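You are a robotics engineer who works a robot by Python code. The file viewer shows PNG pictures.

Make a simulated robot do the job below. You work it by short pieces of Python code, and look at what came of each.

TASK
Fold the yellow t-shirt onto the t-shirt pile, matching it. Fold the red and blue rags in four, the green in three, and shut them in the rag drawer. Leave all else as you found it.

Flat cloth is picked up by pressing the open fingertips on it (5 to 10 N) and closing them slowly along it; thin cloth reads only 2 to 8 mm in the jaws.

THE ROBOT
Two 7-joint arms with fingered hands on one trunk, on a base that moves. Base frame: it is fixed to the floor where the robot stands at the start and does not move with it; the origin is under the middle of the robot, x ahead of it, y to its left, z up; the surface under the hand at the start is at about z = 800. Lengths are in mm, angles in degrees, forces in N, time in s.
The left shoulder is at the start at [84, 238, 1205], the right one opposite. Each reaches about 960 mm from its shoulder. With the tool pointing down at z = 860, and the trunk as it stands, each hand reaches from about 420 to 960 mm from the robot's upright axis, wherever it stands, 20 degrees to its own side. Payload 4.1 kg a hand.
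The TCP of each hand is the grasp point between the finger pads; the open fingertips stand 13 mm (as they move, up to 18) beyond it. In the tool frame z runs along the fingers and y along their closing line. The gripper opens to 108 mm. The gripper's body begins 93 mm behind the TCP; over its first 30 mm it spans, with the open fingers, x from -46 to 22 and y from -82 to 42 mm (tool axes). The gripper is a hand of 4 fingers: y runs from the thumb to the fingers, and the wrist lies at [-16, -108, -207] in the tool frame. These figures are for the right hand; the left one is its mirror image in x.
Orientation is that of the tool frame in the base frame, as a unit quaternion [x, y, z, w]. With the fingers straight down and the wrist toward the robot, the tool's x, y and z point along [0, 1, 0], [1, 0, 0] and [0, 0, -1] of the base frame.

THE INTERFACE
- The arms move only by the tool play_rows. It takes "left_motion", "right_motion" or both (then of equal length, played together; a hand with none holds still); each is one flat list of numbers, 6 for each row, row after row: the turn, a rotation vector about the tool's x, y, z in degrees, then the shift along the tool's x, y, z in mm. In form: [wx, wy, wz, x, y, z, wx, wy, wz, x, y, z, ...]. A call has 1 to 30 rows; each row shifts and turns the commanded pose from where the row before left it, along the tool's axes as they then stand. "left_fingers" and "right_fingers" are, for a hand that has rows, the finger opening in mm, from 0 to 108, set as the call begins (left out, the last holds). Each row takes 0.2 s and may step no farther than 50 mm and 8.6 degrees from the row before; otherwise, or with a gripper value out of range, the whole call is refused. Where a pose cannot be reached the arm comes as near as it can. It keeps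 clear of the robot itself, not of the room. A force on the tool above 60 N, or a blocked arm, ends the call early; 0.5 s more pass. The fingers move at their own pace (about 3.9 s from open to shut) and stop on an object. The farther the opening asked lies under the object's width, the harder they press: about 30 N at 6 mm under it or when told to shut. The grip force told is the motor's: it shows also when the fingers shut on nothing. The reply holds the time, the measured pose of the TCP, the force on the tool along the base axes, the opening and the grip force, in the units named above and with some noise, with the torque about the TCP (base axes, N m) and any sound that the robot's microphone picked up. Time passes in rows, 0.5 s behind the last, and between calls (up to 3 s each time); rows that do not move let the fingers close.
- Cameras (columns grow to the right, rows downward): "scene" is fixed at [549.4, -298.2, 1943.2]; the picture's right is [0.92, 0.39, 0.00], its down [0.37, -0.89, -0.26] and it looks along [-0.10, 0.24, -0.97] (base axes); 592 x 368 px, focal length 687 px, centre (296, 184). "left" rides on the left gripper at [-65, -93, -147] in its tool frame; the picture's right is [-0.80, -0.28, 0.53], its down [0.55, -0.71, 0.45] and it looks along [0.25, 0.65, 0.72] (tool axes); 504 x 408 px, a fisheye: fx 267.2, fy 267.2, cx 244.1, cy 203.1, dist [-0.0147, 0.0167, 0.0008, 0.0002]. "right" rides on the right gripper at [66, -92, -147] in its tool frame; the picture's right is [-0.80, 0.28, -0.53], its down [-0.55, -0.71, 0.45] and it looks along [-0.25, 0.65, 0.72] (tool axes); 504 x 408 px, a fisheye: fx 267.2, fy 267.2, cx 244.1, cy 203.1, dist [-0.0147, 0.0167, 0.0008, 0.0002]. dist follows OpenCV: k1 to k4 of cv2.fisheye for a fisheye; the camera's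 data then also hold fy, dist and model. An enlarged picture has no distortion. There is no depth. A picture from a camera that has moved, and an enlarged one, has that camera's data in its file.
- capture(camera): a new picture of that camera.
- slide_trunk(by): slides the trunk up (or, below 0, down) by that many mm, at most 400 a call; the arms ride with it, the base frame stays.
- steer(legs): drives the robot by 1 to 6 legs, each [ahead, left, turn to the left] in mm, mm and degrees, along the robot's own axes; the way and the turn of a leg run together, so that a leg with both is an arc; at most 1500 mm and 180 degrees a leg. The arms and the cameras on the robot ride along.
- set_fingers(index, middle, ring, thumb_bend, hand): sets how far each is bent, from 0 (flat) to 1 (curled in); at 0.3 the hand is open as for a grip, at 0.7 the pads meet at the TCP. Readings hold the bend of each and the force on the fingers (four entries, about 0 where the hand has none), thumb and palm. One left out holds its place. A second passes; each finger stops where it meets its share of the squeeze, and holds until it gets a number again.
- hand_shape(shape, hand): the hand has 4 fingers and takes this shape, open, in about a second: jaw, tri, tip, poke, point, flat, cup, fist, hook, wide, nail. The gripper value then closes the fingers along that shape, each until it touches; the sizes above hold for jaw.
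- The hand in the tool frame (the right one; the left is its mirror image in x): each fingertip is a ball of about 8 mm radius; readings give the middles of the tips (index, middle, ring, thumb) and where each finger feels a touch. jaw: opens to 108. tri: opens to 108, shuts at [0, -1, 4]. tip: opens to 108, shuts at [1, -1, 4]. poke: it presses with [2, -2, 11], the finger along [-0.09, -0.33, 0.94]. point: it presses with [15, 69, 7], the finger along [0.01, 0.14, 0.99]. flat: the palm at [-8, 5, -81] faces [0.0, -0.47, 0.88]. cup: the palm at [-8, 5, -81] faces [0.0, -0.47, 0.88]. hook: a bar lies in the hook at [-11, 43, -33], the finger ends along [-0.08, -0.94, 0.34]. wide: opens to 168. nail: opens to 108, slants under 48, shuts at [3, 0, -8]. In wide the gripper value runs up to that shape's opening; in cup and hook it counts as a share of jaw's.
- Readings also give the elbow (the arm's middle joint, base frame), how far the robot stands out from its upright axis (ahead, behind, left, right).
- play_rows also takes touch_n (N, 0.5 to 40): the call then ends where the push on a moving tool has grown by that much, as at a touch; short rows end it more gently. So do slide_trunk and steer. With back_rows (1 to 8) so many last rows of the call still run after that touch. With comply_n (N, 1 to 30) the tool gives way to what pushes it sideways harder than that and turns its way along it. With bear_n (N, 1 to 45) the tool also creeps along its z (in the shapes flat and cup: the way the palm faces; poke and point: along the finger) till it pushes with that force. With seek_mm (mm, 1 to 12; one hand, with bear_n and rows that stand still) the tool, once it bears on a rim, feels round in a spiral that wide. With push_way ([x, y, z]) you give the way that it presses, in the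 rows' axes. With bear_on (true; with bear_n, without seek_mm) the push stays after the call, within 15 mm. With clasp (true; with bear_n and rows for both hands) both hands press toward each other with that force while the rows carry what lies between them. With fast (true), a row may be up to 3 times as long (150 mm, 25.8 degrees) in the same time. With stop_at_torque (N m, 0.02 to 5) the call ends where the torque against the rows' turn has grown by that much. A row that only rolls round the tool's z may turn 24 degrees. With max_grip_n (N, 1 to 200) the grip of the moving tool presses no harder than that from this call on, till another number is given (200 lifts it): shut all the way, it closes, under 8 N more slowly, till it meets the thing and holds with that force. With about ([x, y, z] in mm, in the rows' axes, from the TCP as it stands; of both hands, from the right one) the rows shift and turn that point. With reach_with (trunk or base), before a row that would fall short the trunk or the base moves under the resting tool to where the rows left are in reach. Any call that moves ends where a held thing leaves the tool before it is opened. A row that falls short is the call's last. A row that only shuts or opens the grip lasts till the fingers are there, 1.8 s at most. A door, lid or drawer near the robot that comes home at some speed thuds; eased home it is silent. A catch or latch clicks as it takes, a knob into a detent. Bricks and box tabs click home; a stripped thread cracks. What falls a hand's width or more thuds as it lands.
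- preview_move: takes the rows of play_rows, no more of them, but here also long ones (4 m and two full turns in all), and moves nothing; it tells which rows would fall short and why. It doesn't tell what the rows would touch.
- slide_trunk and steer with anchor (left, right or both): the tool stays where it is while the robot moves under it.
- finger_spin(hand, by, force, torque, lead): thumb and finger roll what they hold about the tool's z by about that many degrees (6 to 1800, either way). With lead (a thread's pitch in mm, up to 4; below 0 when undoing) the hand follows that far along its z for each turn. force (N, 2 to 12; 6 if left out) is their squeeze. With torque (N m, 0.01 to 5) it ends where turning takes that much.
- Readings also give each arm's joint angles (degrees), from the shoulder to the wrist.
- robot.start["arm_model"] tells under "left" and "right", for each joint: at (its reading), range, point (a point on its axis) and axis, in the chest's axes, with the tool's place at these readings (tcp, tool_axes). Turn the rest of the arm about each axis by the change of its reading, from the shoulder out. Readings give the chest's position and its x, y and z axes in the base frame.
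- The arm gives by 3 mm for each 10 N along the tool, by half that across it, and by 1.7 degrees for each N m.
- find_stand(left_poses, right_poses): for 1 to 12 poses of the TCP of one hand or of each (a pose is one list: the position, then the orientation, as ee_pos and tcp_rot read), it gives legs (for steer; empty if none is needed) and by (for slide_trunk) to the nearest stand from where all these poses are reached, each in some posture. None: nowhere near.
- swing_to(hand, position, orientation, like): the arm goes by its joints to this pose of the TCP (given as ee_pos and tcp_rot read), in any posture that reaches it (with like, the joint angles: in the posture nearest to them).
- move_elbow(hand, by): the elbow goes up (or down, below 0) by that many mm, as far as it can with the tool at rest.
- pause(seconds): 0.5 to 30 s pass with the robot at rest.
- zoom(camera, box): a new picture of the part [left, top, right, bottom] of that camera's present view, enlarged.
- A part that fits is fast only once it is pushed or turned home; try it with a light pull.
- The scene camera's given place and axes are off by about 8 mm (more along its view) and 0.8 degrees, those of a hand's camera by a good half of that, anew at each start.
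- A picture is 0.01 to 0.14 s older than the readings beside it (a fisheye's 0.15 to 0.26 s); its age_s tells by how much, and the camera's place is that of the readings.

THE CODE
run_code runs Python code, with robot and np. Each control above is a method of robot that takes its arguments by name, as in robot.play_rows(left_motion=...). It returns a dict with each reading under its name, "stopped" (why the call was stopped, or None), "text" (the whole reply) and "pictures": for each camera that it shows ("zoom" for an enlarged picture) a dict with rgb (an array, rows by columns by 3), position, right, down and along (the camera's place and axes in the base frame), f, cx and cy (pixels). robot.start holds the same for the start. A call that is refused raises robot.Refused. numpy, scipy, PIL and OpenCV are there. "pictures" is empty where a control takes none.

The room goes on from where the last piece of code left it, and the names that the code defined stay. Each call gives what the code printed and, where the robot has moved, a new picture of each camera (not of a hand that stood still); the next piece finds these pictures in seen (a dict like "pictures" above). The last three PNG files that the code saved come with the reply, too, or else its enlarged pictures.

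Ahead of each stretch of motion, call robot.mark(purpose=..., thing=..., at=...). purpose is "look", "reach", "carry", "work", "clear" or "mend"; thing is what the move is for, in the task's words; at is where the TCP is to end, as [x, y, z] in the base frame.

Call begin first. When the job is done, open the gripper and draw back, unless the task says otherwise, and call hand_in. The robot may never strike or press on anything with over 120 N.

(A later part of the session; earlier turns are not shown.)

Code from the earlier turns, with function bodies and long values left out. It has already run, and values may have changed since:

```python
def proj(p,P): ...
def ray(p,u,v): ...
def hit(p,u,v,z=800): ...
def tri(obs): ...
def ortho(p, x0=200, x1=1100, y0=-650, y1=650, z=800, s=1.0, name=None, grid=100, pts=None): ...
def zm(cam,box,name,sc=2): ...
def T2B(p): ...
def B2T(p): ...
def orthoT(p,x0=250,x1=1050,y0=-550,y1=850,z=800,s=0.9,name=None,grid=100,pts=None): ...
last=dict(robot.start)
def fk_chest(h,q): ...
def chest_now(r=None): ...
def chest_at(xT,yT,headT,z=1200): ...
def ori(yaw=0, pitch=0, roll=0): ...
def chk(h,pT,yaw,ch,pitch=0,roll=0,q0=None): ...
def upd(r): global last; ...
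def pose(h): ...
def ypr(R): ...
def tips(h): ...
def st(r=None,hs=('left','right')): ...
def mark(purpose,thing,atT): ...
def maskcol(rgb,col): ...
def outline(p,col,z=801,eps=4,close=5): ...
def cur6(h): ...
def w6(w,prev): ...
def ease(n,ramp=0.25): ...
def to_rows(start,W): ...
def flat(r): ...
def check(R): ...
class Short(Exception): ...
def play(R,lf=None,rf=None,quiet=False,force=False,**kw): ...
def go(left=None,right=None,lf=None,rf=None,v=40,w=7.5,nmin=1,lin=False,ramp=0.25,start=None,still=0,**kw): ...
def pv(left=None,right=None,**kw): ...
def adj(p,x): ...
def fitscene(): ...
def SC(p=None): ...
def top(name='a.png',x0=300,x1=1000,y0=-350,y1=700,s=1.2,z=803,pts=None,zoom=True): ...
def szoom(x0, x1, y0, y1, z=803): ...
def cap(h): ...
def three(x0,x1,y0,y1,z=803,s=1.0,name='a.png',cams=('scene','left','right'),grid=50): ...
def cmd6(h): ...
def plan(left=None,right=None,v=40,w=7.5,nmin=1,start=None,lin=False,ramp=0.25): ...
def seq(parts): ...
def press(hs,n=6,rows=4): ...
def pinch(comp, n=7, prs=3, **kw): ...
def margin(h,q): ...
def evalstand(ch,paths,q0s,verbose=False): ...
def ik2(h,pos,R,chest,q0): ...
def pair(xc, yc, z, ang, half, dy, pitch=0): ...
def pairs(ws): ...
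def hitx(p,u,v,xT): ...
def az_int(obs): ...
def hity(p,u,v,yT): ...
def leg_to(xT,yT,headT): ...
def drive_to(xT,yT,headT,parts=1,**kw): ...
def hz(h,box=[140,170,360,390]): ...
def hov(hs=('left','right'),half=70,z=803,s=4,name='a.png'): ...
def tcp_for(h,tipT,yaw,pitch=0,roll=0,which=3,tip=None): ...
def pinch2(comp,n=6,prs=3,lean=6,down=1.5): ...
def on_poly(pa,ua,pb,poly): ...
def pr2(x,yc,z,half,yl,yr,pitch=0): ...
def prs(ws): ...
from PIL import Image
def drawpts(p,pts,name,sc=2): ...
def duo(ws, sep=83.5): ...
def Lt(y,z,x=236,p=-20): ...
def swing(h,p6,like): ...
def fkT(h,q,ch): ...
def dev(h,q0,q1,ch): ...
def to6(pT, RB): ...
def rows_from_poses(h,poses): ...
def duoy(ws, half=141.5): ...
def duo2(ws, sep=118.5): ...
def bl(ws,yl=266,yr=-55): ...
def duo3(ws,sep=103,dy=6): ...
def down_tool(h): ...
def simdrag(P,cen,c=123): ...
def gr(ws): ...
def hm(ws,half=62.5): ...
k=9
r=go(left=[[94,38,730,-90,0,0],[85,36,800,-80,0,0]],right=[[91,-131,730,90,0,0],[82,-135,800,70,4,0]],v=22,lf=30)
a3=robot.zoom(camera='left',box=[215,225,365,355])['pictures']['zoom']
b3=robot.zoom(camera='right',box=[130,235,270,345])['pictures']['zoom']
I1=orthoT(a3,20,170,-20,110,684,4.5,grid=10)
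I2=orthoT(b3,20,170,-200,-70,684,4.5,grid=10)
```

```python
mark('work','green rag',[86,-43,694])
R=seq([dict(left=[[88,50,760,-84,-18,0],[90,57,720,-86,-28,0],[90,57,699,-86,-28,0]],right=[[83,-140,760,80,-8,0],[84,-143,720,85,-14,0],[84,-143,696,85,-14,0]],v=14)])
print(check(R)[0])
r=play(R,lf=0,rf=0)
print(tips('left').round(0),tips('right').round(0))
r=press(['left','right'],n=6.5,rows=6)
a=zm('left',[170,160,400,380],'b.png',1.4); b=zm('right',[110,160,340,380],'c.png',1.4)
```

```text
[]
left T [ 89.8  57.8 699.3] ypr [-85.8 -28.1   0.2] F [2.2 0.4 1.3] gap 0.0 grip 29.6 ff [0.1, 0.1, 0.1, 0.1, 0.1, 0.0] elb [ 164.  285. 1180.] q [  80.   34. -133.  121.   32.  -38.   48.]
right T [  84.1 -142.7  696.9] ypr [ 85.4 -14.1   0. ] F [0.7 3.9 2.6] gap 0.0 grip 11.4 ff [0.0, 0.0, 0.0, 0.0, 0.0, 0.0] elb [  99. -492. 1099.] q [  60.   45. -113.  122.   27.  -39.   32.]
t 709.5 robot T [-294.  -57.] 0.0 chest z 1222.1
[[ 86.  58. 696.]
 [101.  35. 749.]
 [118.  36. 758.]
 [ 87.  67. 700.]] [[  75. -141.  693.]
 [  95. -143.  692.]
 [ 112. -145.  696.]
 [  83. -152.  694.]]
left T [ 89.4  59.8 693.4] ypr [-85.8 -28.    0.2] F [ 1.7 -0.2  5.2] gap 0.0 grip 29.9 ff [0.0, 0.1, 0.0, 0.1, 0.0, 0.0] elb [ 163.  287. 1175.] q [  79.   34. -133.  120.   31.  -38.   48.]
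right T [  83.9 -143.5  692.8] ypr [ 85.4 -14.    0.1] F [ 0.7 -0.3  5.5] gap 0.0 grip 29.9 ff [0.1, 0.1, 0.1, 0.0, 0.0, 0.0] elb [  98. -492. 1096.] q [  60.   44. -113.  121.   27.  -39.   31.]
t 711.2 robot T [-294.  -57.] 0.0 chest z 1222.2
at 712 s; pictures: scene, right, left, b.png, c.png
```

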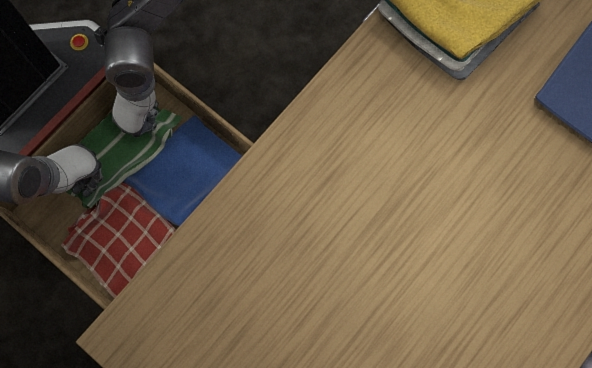

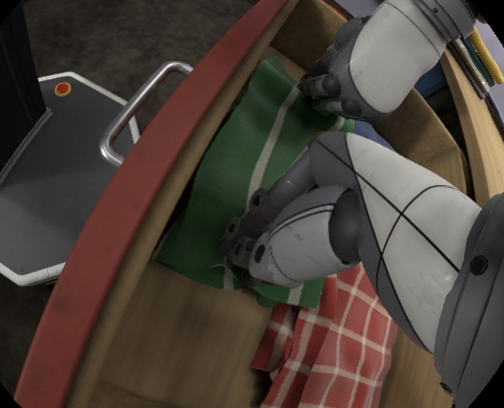

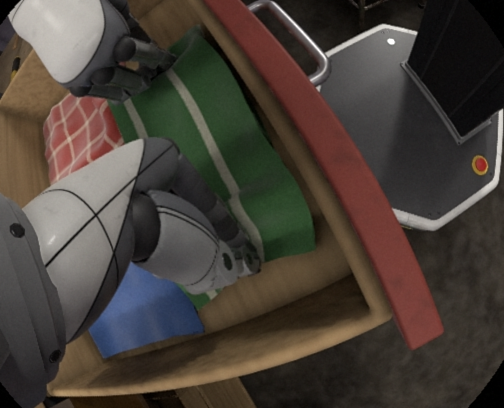

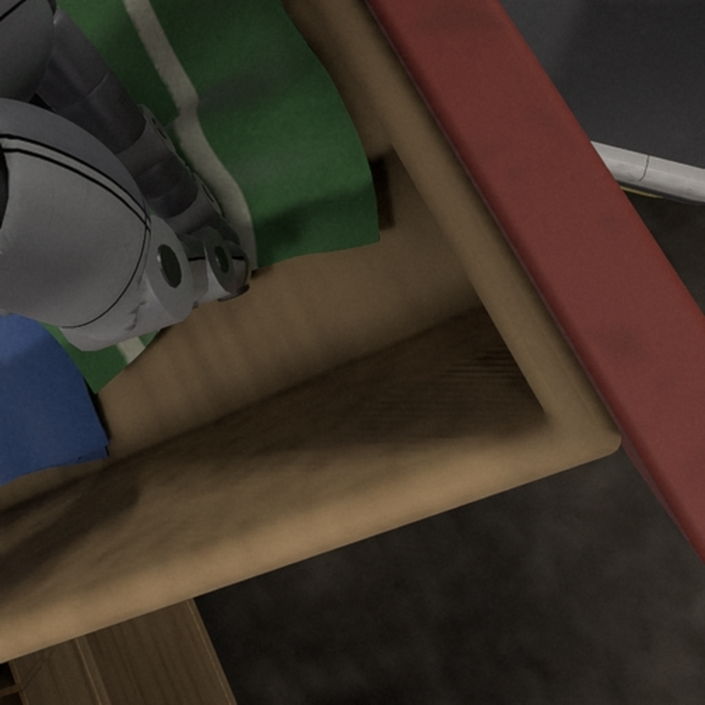

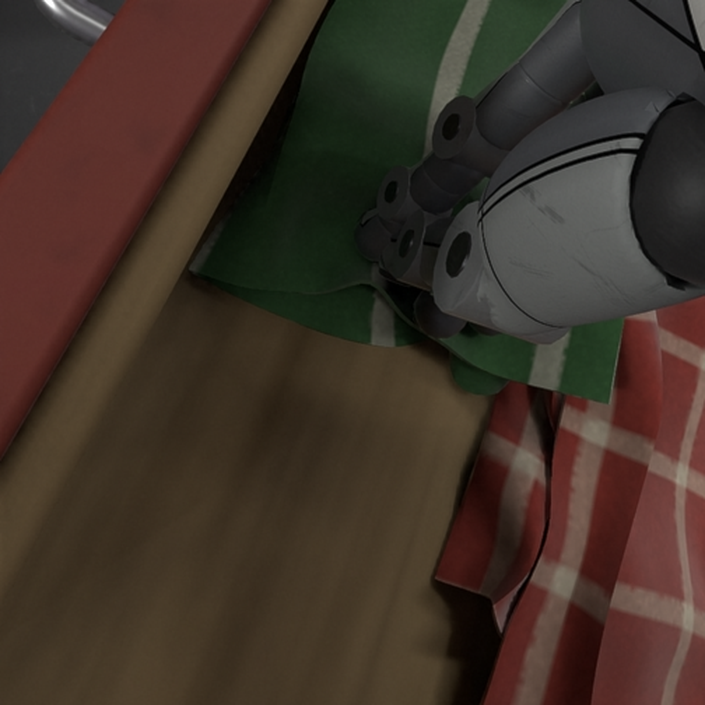

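```python
cl=cmd6('left'); cr=cmd6('right')
l=list(cl); l[1]+=10; r_=list(cr); r_[1]-=34
r=go(left=[l],right=[r_],v=4,nmin=8,still=3,bear_n=6.5)
orthoT(szoom(-20,220,-280,130,700),-20,220,-280,130,688,2.4,grid=50,name='a.png')
a=zm('left',[170,60,440,400],'b.png',1.4); b=zm('right',[70,80,340,400],'c.png',1.4)
```

```text
left T [ 89.4  70.  693.2] ypr [-85.9 -27.9   0.1] F [ 0.9 -2.3  6.2] gap 0.0 grip 30.0 ff [0.0, 0.0, 0.1, 0.0, 0.0, 0.0] elb [ 160.  297. 1176.] q [  78.   35. -134.  120.   30.  -37.   47.]
right T [  83.3 -177.5  692.9] ypr [ 85.3 -13.9   0.1] F [1.  5.  4.6] gap 0.0 grip 30.0 ff [0.0, 0.0, 0.0, 0.1, 0.1, 0.0] elb [  83. -519. 1108.] q [  59.   49. -114.  122.   26.  -36.   29.]
t 717.1 robot T [-294.  -57.] 0.0 chest z 1222.2
at 718 s; pictures: scene, right, left, a.png, b.png, c.png
```

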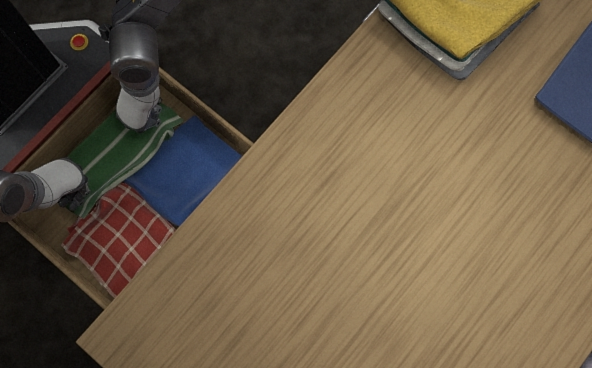

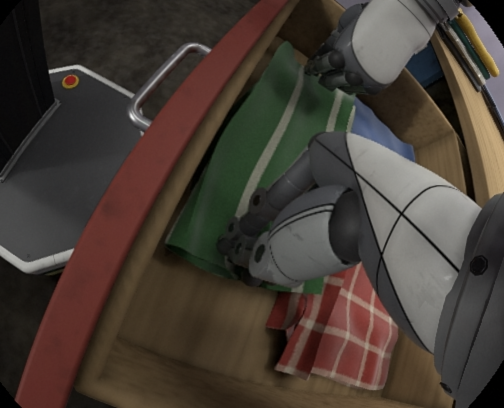

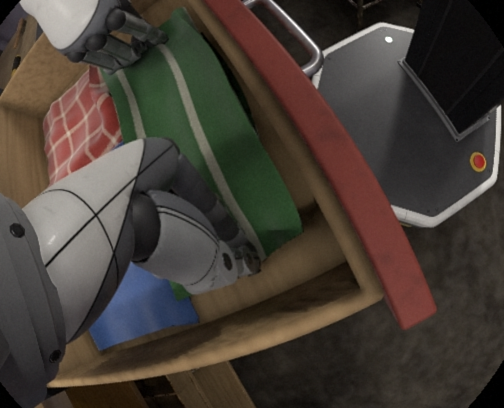

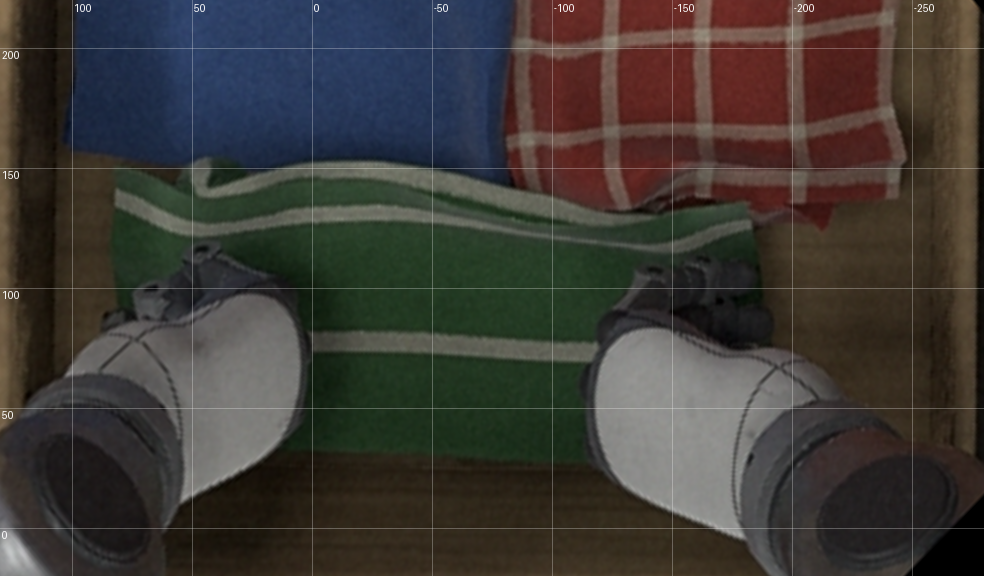

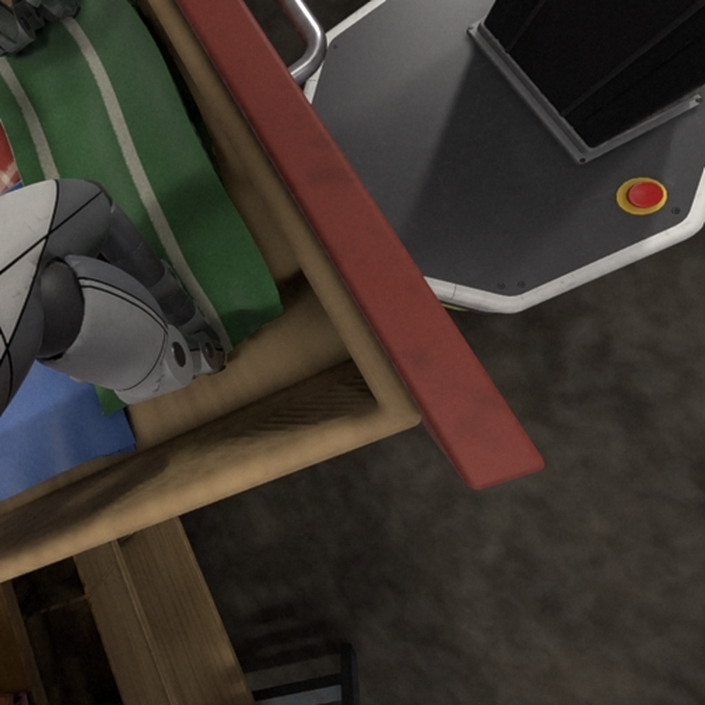

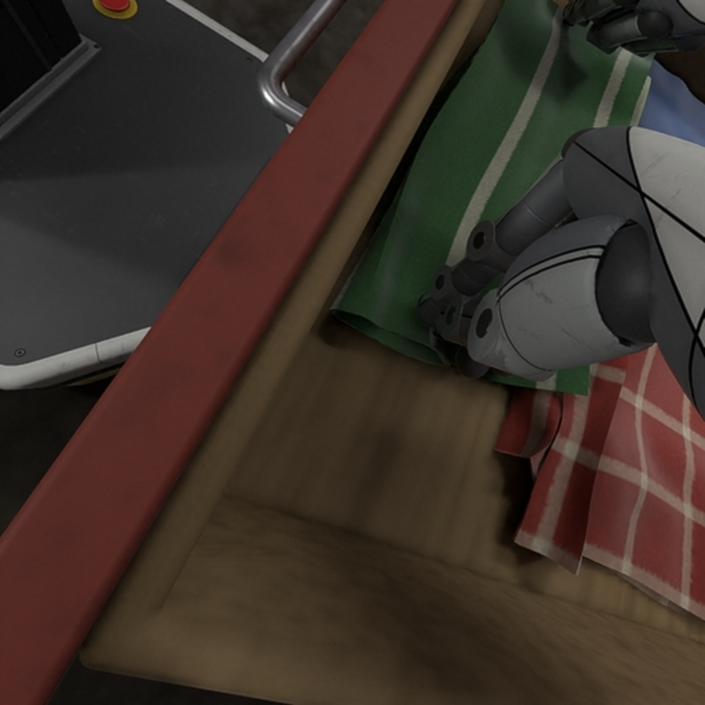

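```python
mark('clear','green rag',[80,-50,830])
R=seq([dict(left=[[89,66,730,-86,-28,0],[90,66,790,-75,-15,0],[100,120,840,-60,0,0]],right=[[83,-177,730,85,-14,0],[78,-180,790,62,-4,0],[60,-200,825,48,8,0]],v=26)])
print(check(R)[0])
r=play(R,lf=60)
orthoT(szoom(-20,320,-280,130,700),-20,320,-280,130,688,2.6,grid=50,name='a.png')
a=cap('left');b=cap('right')
I1=orthoT(a,0,330,-280,130,686,1.8,grid=50); I2=orthoT(b,0,330,-280,130,686,1.8,grid=50)
Image.fromarray(np.clip(np.hstack([np.array(I1),np.array(I2)]).astype(float)*1.4,0,255).astype(np.uint8)).save('b.png')
```

```text
[]
left T [ 99.6 122.4 840.4] ypr [-59.8  -0.2  -0.1] F [ 1.4 -0.6 -0.3] gap 63.6 grip 0.1 ff [0.1, 0.0, 0.0, 0.0, 0.0, 0.0] elb [ -13.  513. 1211.] q [  61.   76. -111.  140.    6.  -30.   59.]
right T [  59.7 -200.6  825.2] ypr [48.   8.  -0.2] F [ 1.4  1.2 -0.3] gap 0.0 grip 3.3 ff [0.0, 0.0, 0.0, 0.0, 0.0, 0.0] elb [ -85. -634. 1093.] q [ 29.  70. -90. 143. -13. -46.  65.]
t 721.5 robot T [-294.  -57.] 0.0 chest z 1222.2
at 722 s; pictures: scene, right, left, a.png, b.png
```

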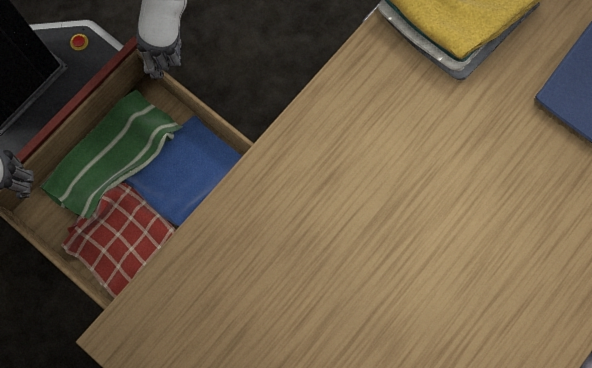

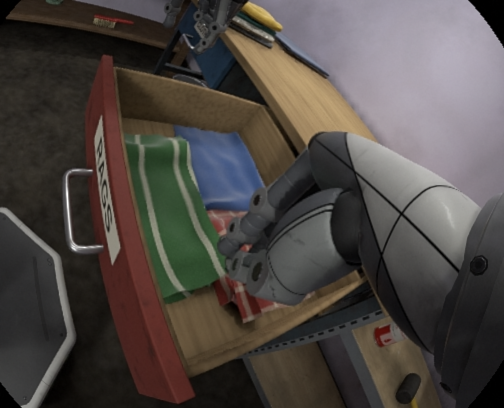

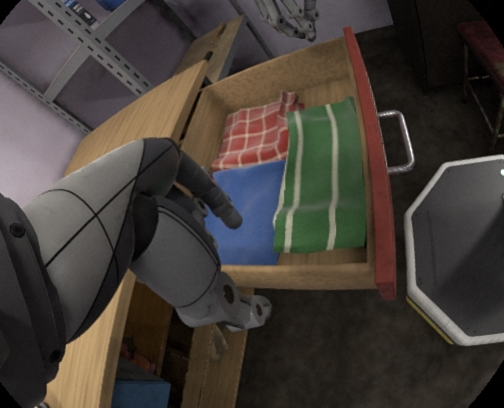

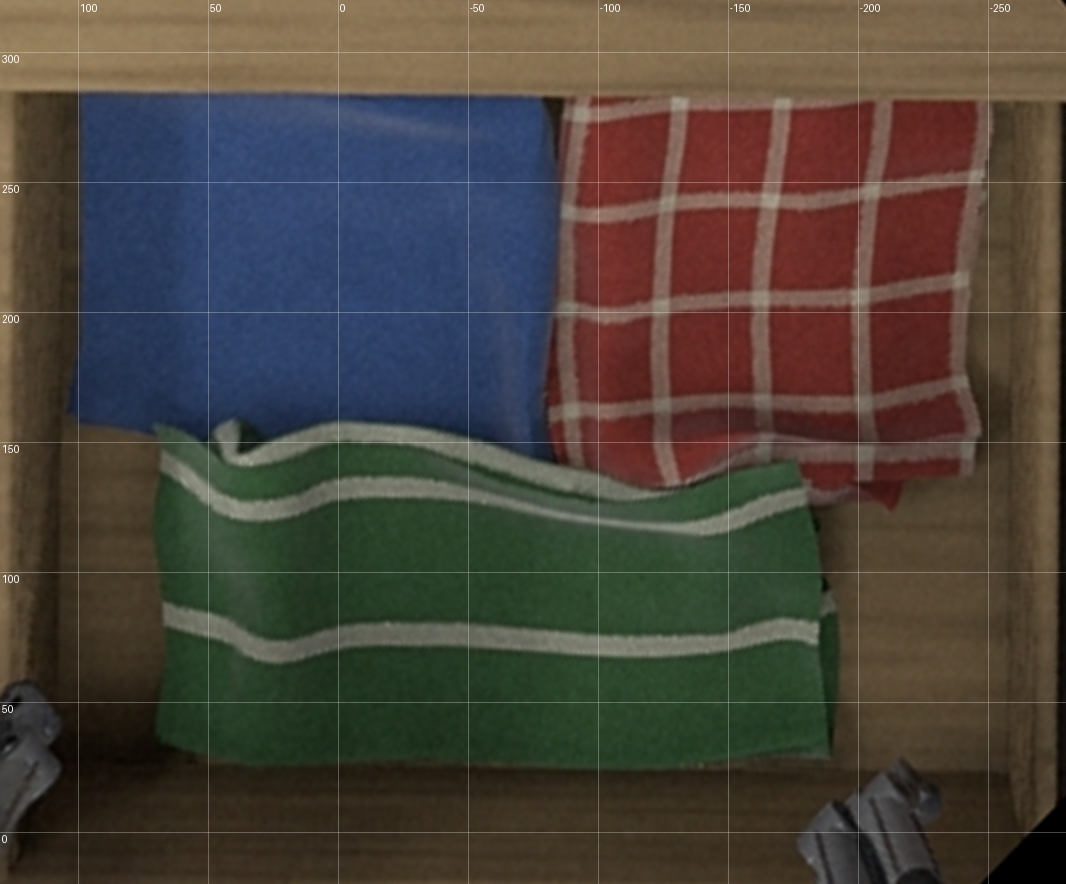

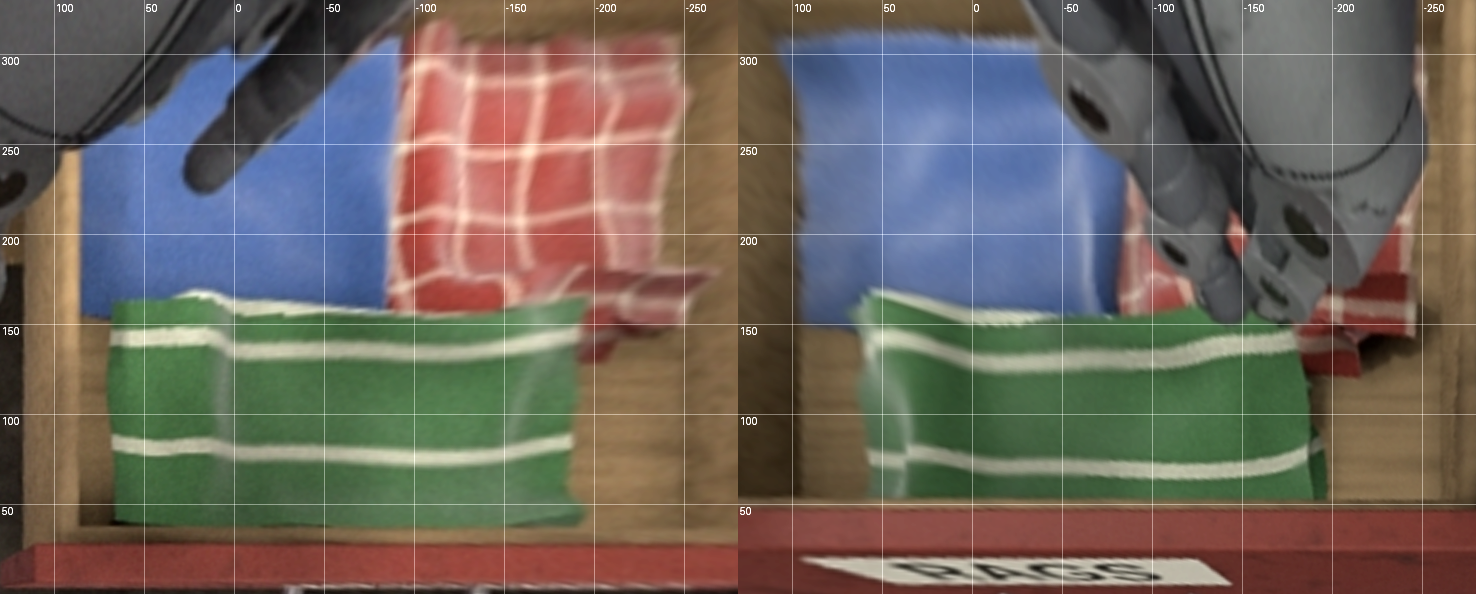

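```python
a3=zm('left',[255,185,385,275],'a.png',1.8); b3=zm('right',[110,110,250,330],'b.png',1.8)
p=szoom(20,180,-20,110,700); Image.fromarray(np.clip(p['rgb'].astype(float)*1.6,0,255).astype(np.uint8)).resize((p['rgb'].shape[1]*2,p['rgb'].shape[0]*2),Image.LANCZOS).save('c.png')
```

```text
at 722 s; pictures: a.png, b.png, c.png
```

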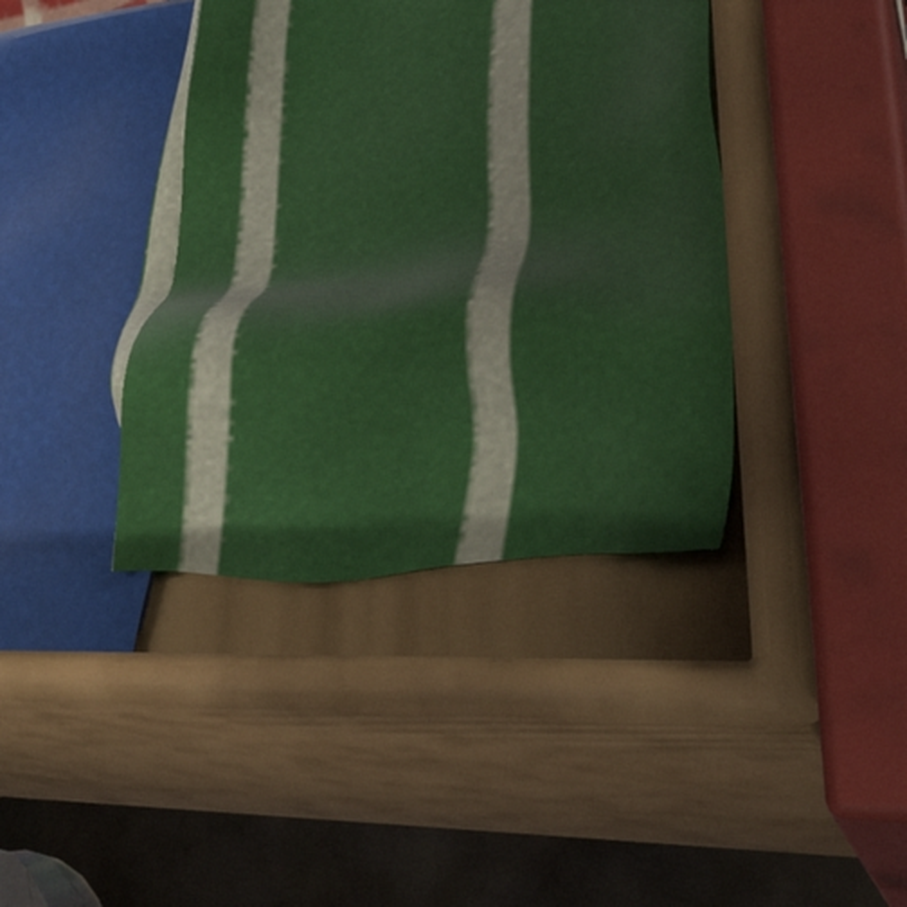

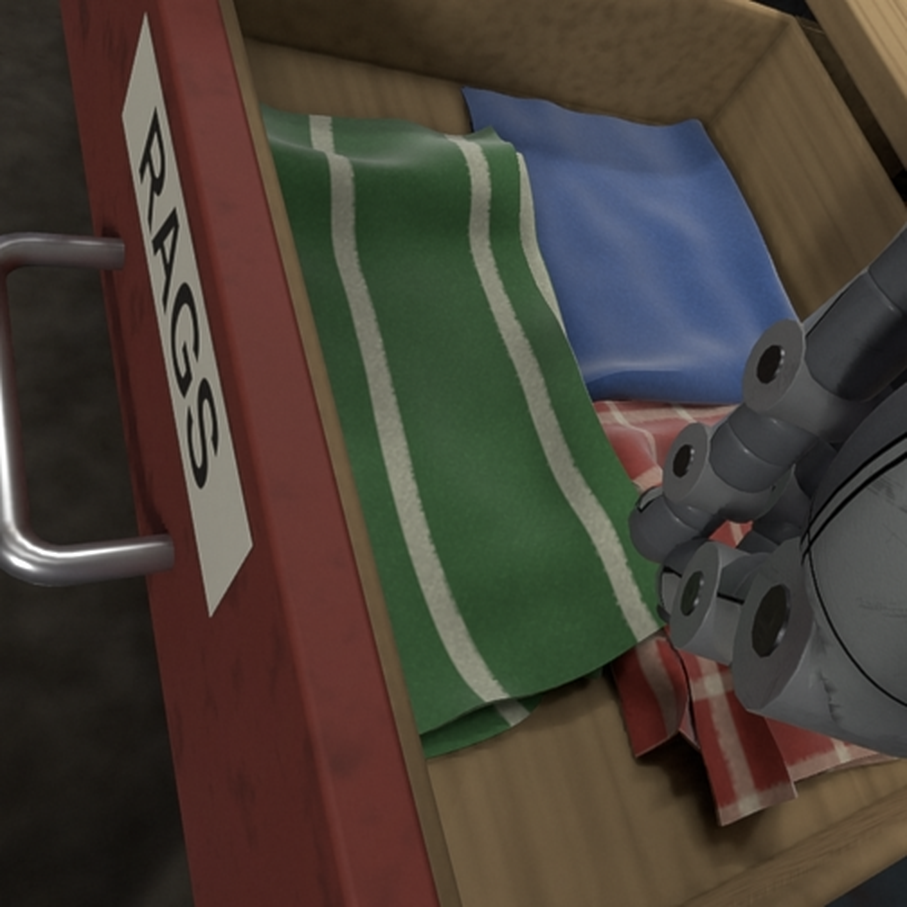

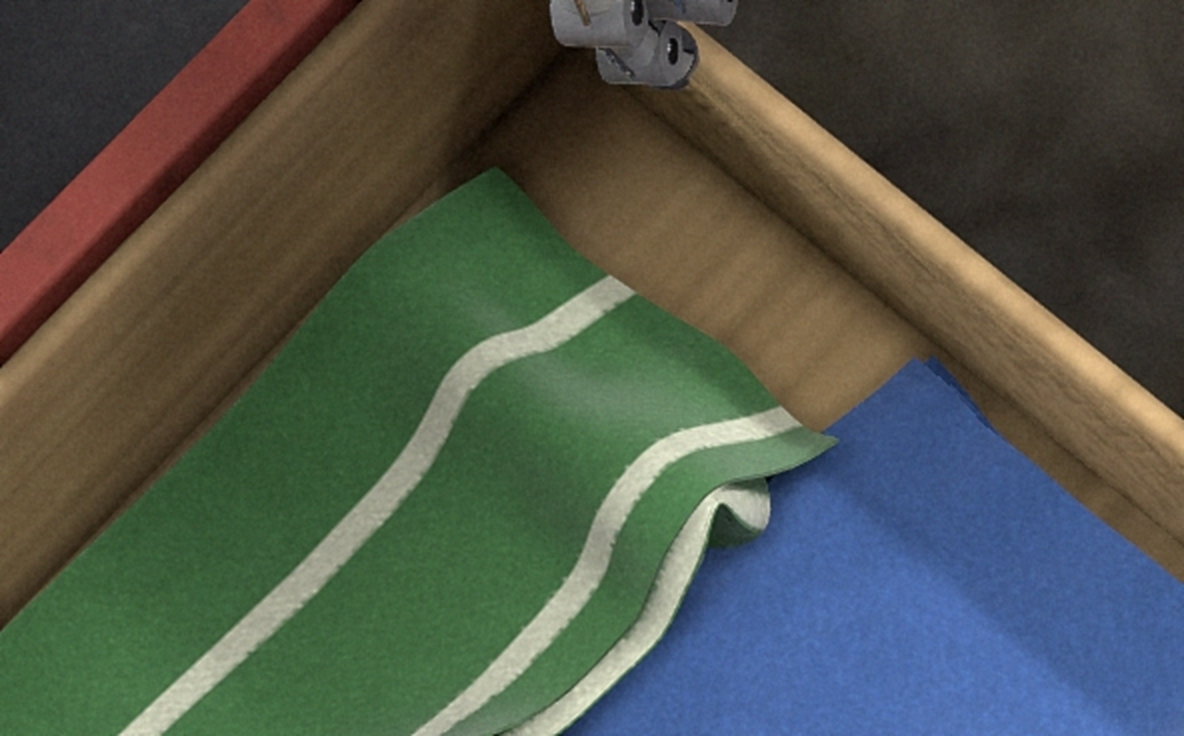

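```python
b=cap('right'); a=cap('left')
# front face: handle post feet seen by both hand cameras
ch=chest_now(); qR=np.array(last['right_joint angles']); qL=np.array(last['left_joint angles'])
for p,yw,pt in (([-45,-180,810],46,25),([-45,-175,722],45,40),([60,-172,715],35,50),([200,-170,712],20,56),([300,-170,712],12,58)):
    qR=chk('right',p,yw,ch,pt,0,qR)
R=seq([dict(right=[[0,-195,830,47,16,0],[-48,-185,800,46,28,0],[-52,-177,745,45,38,0],[-45,-175,722,45,42,0]],v=25),dict(right=[[60,-172,715,35,50,0],[200,-170,712,20,56,0],[300,-170,712,12,58,0]],v=30)])
print(check(R))
print([B2T(hit(a,u,v,767)).round(0).tolist() for u,v in [(395,297),(352,28),(378,297),(344,29)]])
```

```text
right [-45, -180, 810] 46 err 0 0 [  6.  68. -90. 135. -67. -39.  93.] elbow [-190. -640. 1054.] wrist [-162. -325.  952.]
right [-45, -175, 722] 45 err 0 0 [  13.   59.  -99.  109. -102.  -51.  133.] elbow [-151. -606. 1006.] wrist [-186. -339.  811.]
right [60, -172, 715] 35 err 0 0 [  16.   52.  -92.   98. -101.  -59.  141.] elbow [-128. -574.  974.] wrist [-118. -316.  765.]
right [200, -170, 712] 20 err 0 0 [ 19.  41. -82.  84. -92. -62. 141.] elbow [ -95. -519.  935.] wrist [ -12. -265.  738.]
right [300, -170, 712] 12 err 0 0 [ 24.  34. -77.  72. -86. -61. 142.] elbow [ -56. -471.  921.] wrist [  76. -234.  730.]
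([], 'every row is in reach\nright fingertips at the last pose, as now bent (base frame): [[247.0, -238.0, 713.0], [243.0, -259.0, 712.0], [239.0, -276.0, 715.0], [238.0, -246.0, 708.0]]')
[[2.0, 139.0, 767.0], [2.0, -277.0, 767.0], [16.0, 138.0, 767.0], [16.0, -282.0, 767.0]]
at 722 s; pictures: scene
```

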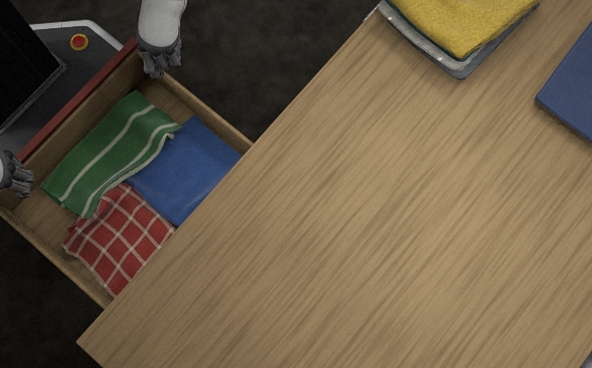

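```python
mark('reach','rag drawer',[-50,-175,722])
R=seq([dict(right=[[0,-195,830,47,16,0],[-55,-185,800,46,28,0],[-60,-177,745,45,38,0],[-50,-175,720,45,43,0]],left=[[140,200,890,-35,8,0],[190,260,950,-12,15,0]],v=28)])
r=play(R,quiet=True)
mark('work','rag drawer',[298,-170,712])
R=seq([dict(right=[[55,-172,714,35,51,0],[190,-170,712,20,56,0],[273,-170,712,12,58,0]],v=20)])
r=play(R)
print(r['text'][:300])
```

```text
right T [ 271.  -169.3  712.2] ypr [12.7 57.7 -0.6] F [-7.6  0.7  0.8] gap 0.0 grip 3.1 ff [0.0, 2.0, 1.8, 0.0, 0.0, 0.1] elb [-117. -472.  898.] q [ 13.  32. -63.  76. -98. -53. 140.]
t 728.8 robot T [-294.  -57.] 0.0 chest z 1223.4
time_s: 728.8
left_ee_pos: [255.7, 195.8, 949.9]
left_tcp_rot: [0.852, 0.507, 0.066, 0.114]
left_wrist_force: [1.2, 0.1, 2.5]
left_ft_torque: [0.13, 0.37, -0.3]
left_finger_gap: 63.6
left_grip_force: 0.0
left_shape: tip
left_bend: [0.48, 0.93, 0.95, 0.44]
left_finger forces: [0.1, 0.0, 0.0, 0.0, 0.0
at 729 s; pictures: scene, right, left
```

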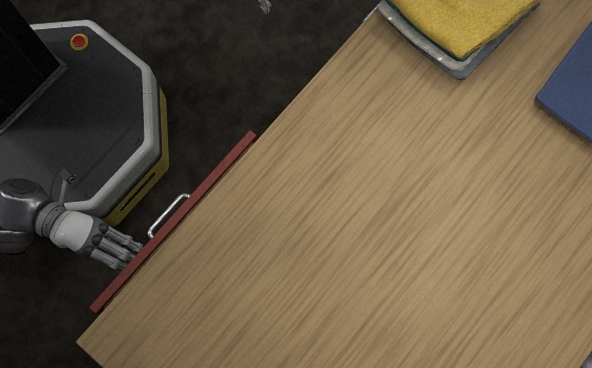

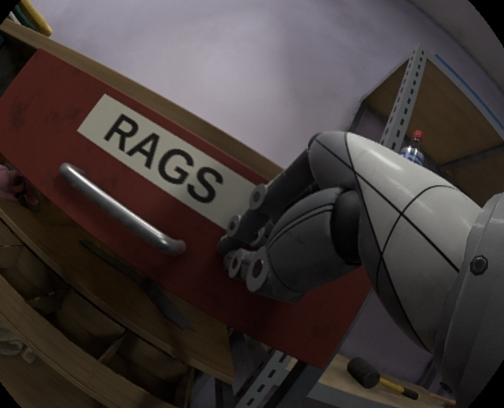

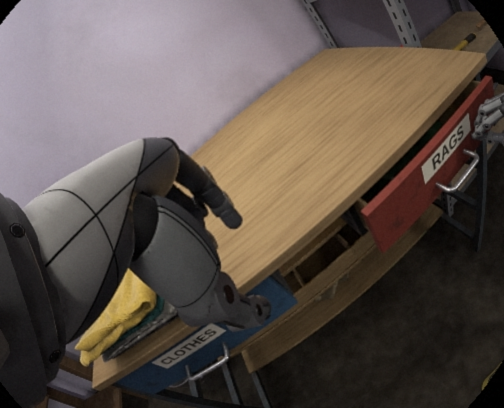

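```python
r=go(right=[[312,-170,712,12,58,0]],v=3.5,ramp=0.05,touch_n=10)
print(r['stopped']); print([l for l in r['text'].split('\n') if 'sound' in l.lower() or 'thud' in l or 'click' in l])
print(tips('right').round(0))
a3=zm('left',[340,50,504,270],'a.png',1.6)
```

```text
> heard: thud
right T [ 309.1 -169.6  712.9] ypr [11.9 58.2 -0.3] F [-14.1   1.7   3.3] gap 0.0 grip 3.0 ff [0.1, 5.1, 3.7, 0.0, 0.1, 0.1] elb [ -92. -459.  899.] q [ 17.  30. -63.  71. -98. -52. 143.]
t 731.9 robot T [-294.  -57.] 0.0 chest z 1223.5
None
['heard: thud']
[[ 313. -158.  714.]
 [ 314. -179.  711.]
 [ 314. -197.  715.]
 [ 307. -168.  707.]]
at 732 s; pictures: scene, right, a.png
```

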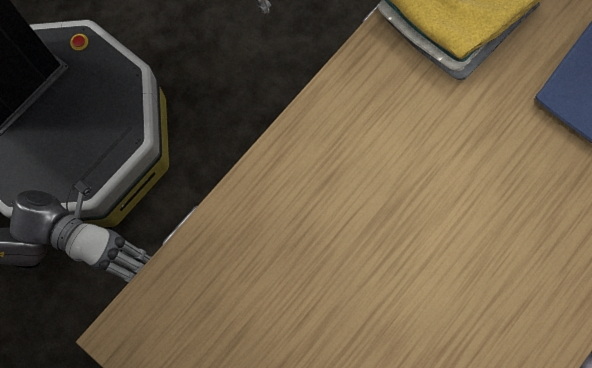

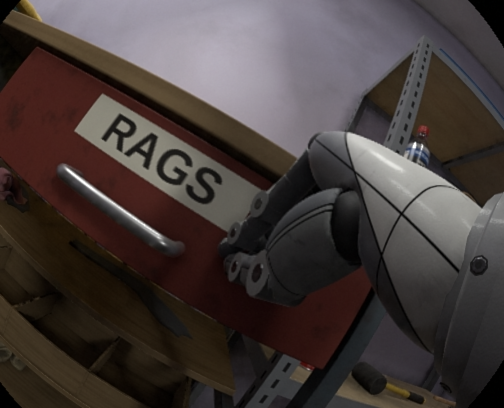

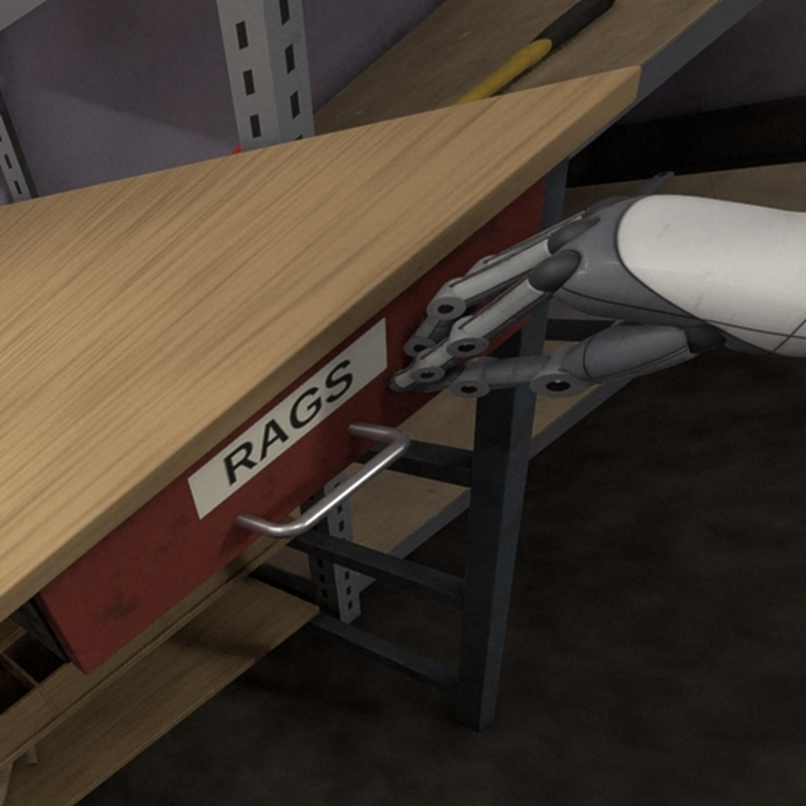

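```python
mark('clear','rag drawer',[190,-215,860])
R=seq([dict(right=[[270,-172,716,12,57,0],[205,-190,770,10,45,0],[190,-215,865,8,28,0]],v=26)])
print(check(R)[0])
r=play(R,rf=70)
s0=robot.start['pictures']['scene']['rgb']; s1=robot.capture(camera='scene')['pictures']['scene']['rgb']
Image.fromarray(np.vstack([s0,s1])).resize((1184,1472),Image.LANCZOS).save('a.png')
Image.fromarray(np.hstack([s0[190:270,140:220],s1[190:270,140:220]])).resize((1280,640),Image.BICUBIC).save('b.png')
zm('left',[40,230,230,390],'c.png',1.8)
```

```text
[]
right T [ 194.1 -216.9  863.9] ypr [ 8.3 27.9  0.2] F [ 1.  -0.6  0.5] gap 71.2 grip 0.1 ff [0.0, 0.0, 0.0, 0.0, 0.0, 0.1] elb [-150. -556.  947.] q [  8.  47. -59. 133. -31. -66.  74.]
t 734.9 robot T [-294.  -57.] 0.0 chest z 1222.3
at 735 s; pictures: scene, right, a.png, b.png, c.png
```

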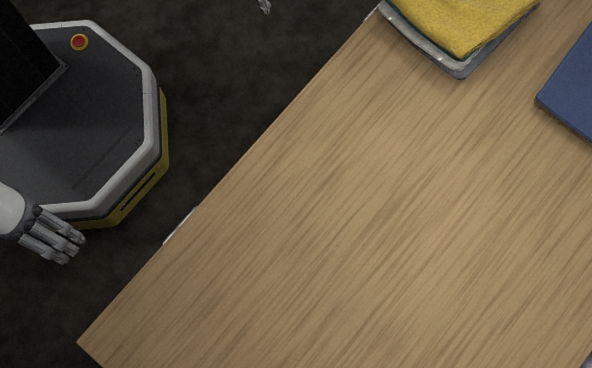

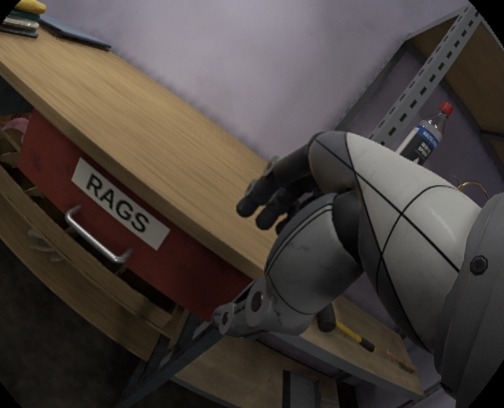

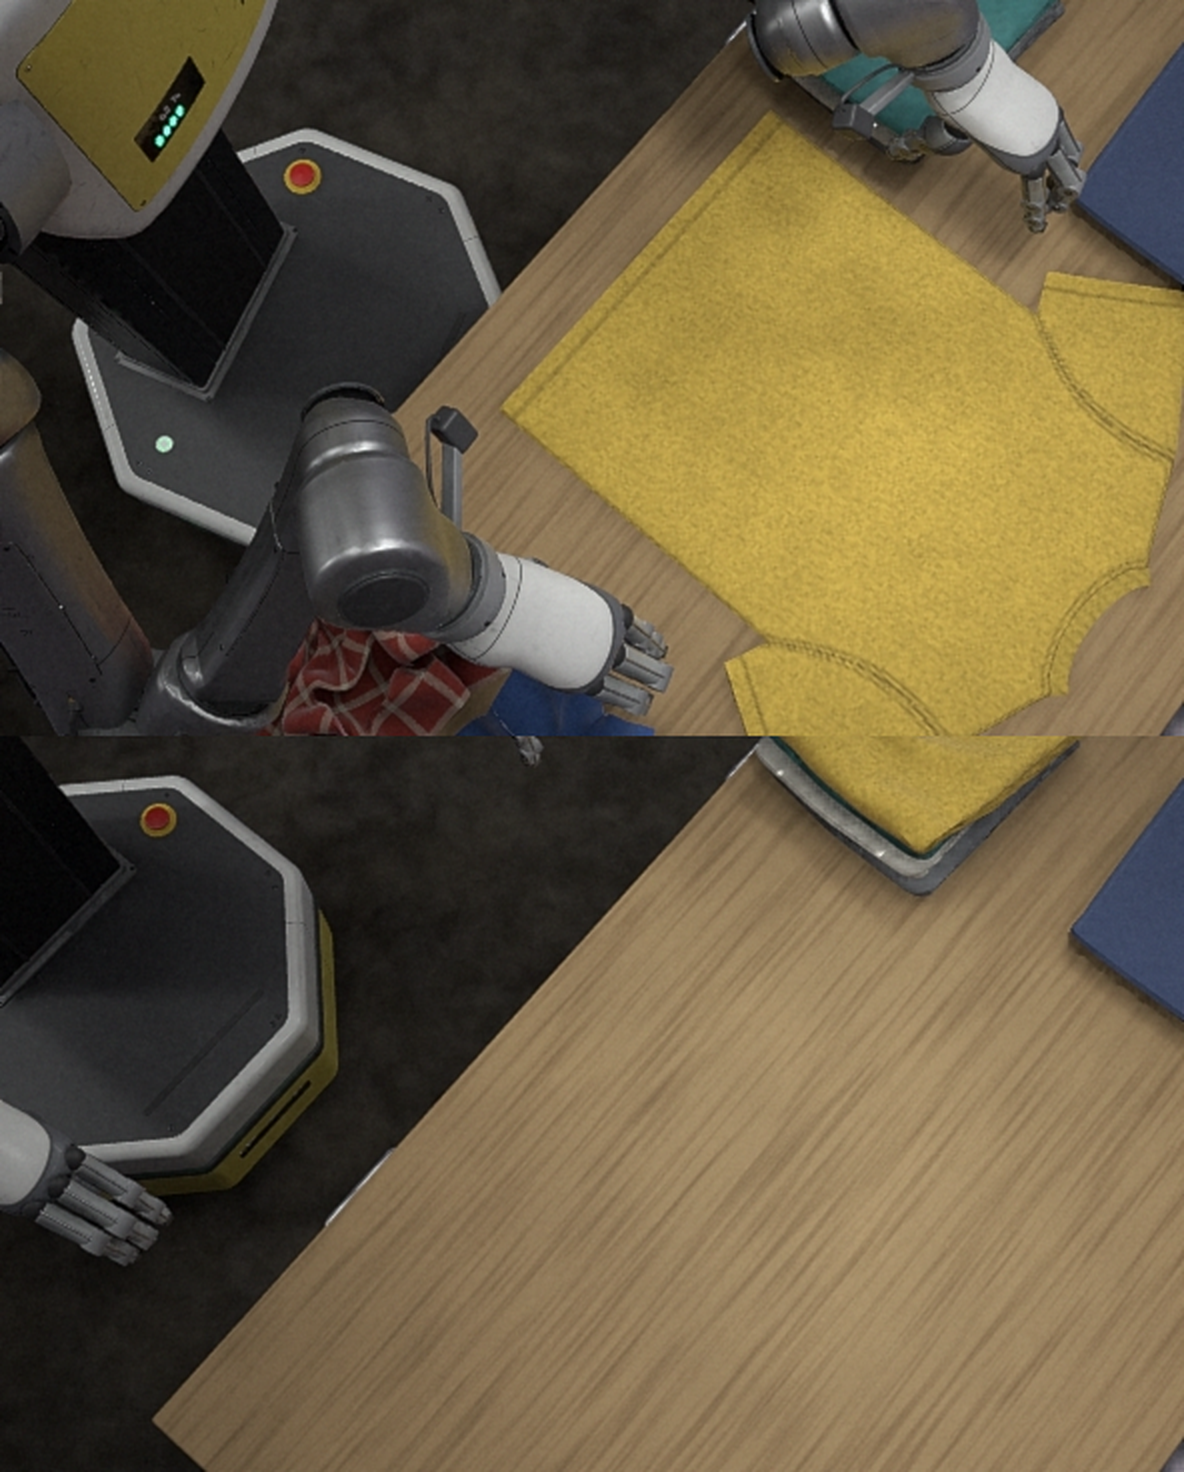

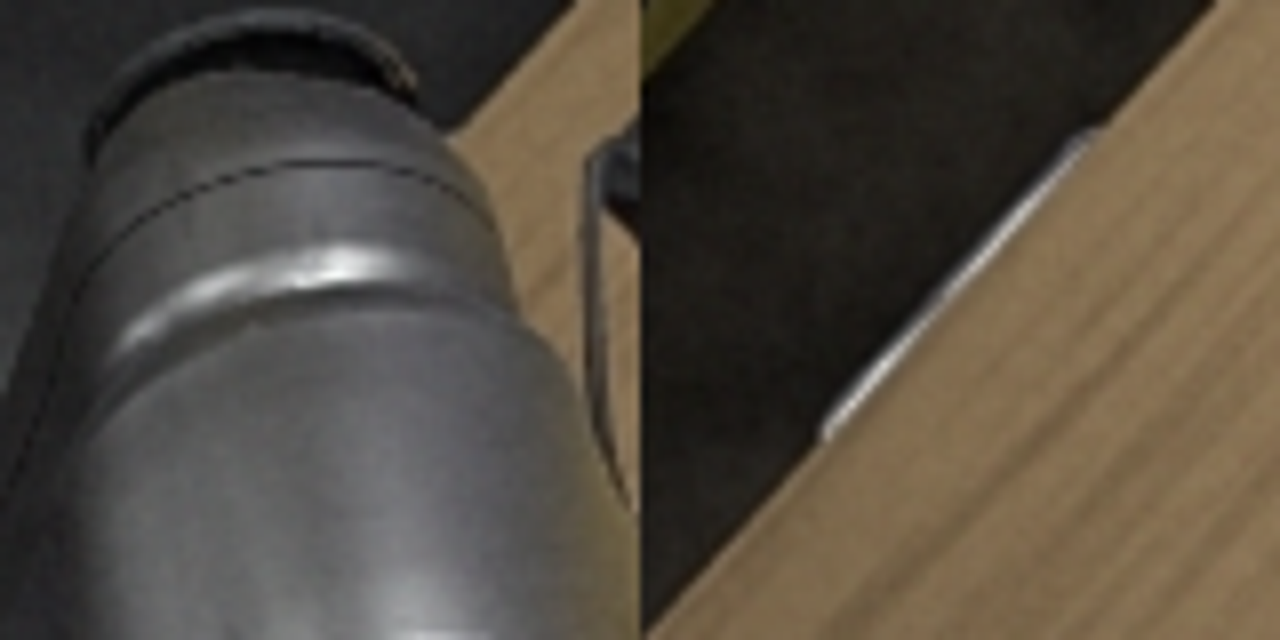

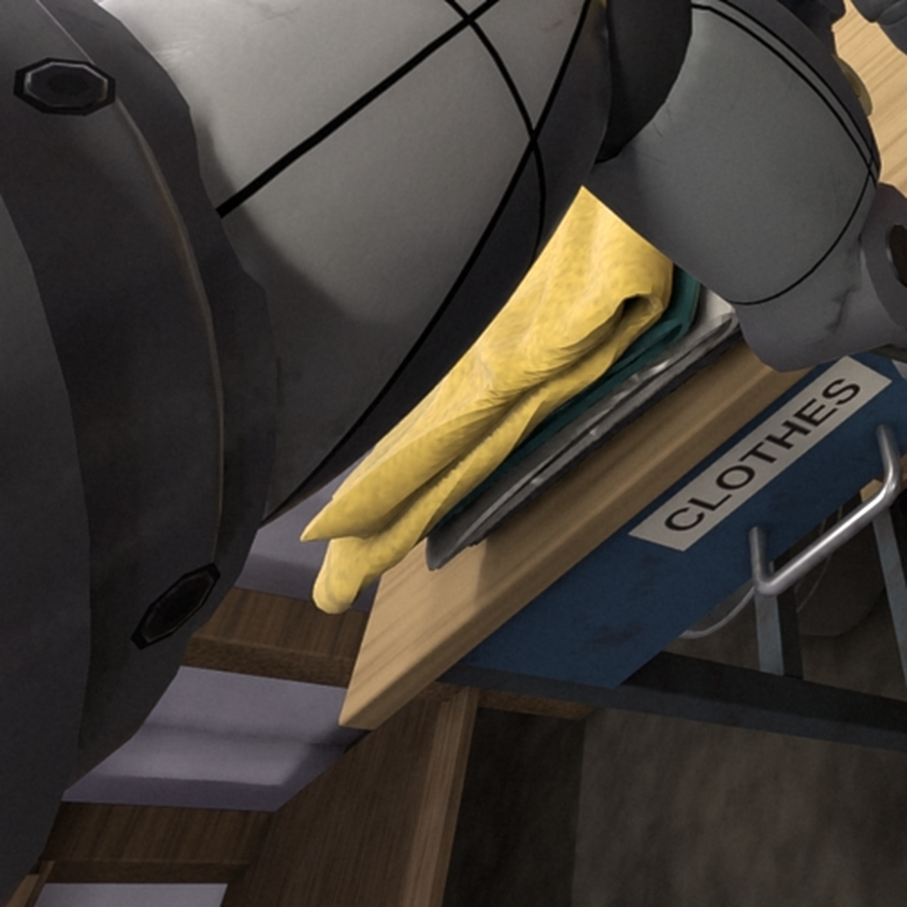

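```python
z=robot.zoom(camera='left',box=[40,230,230,390])['pictures']['zoom']
for nm,(u,v),zs in (('yellow lower corner',(330,612),(830,845,860)),('yellow upper corner',(302,540),(860,875,890)),('grey corner',(432,568),(803,)),('table corner',(340,722),(800,)),('yellow right',(668,300),(850,865))):
    print(nm,[B2T(hit(z,u/1.8,v/1.8,k)).round(0).tolist() for k in zs])
b3=zm('right',[0,0,70,60],'a.png',1.8)
p=szoom(300,580,390,620,850); Image.fromarray(p['rgb']).resize((p['rgb'].shape[1]*2,p['rgb'].shape[0]*2),Image.LANCZOS).save('b.png')
```

```text
yellow lower corner [[359.0, 738.0, 830.0], [340.0, 706.0, 845.0], [321.0, 674.0, 860.0]]
yellow upper corner [[387.0, 733.0, 860.0], [363.0, 696.0, 875.0], [339.0, 660.0, 890.0]]
grey corner [[364.0, 696.0, 803.0]]
table corner [[320.0, 753.0, 800.0]]
yellow right [[349.0, 461.0, 850.0], [328.0, 445.0, 865.0]]
at 735 s; pictures: a.png, b.png
```

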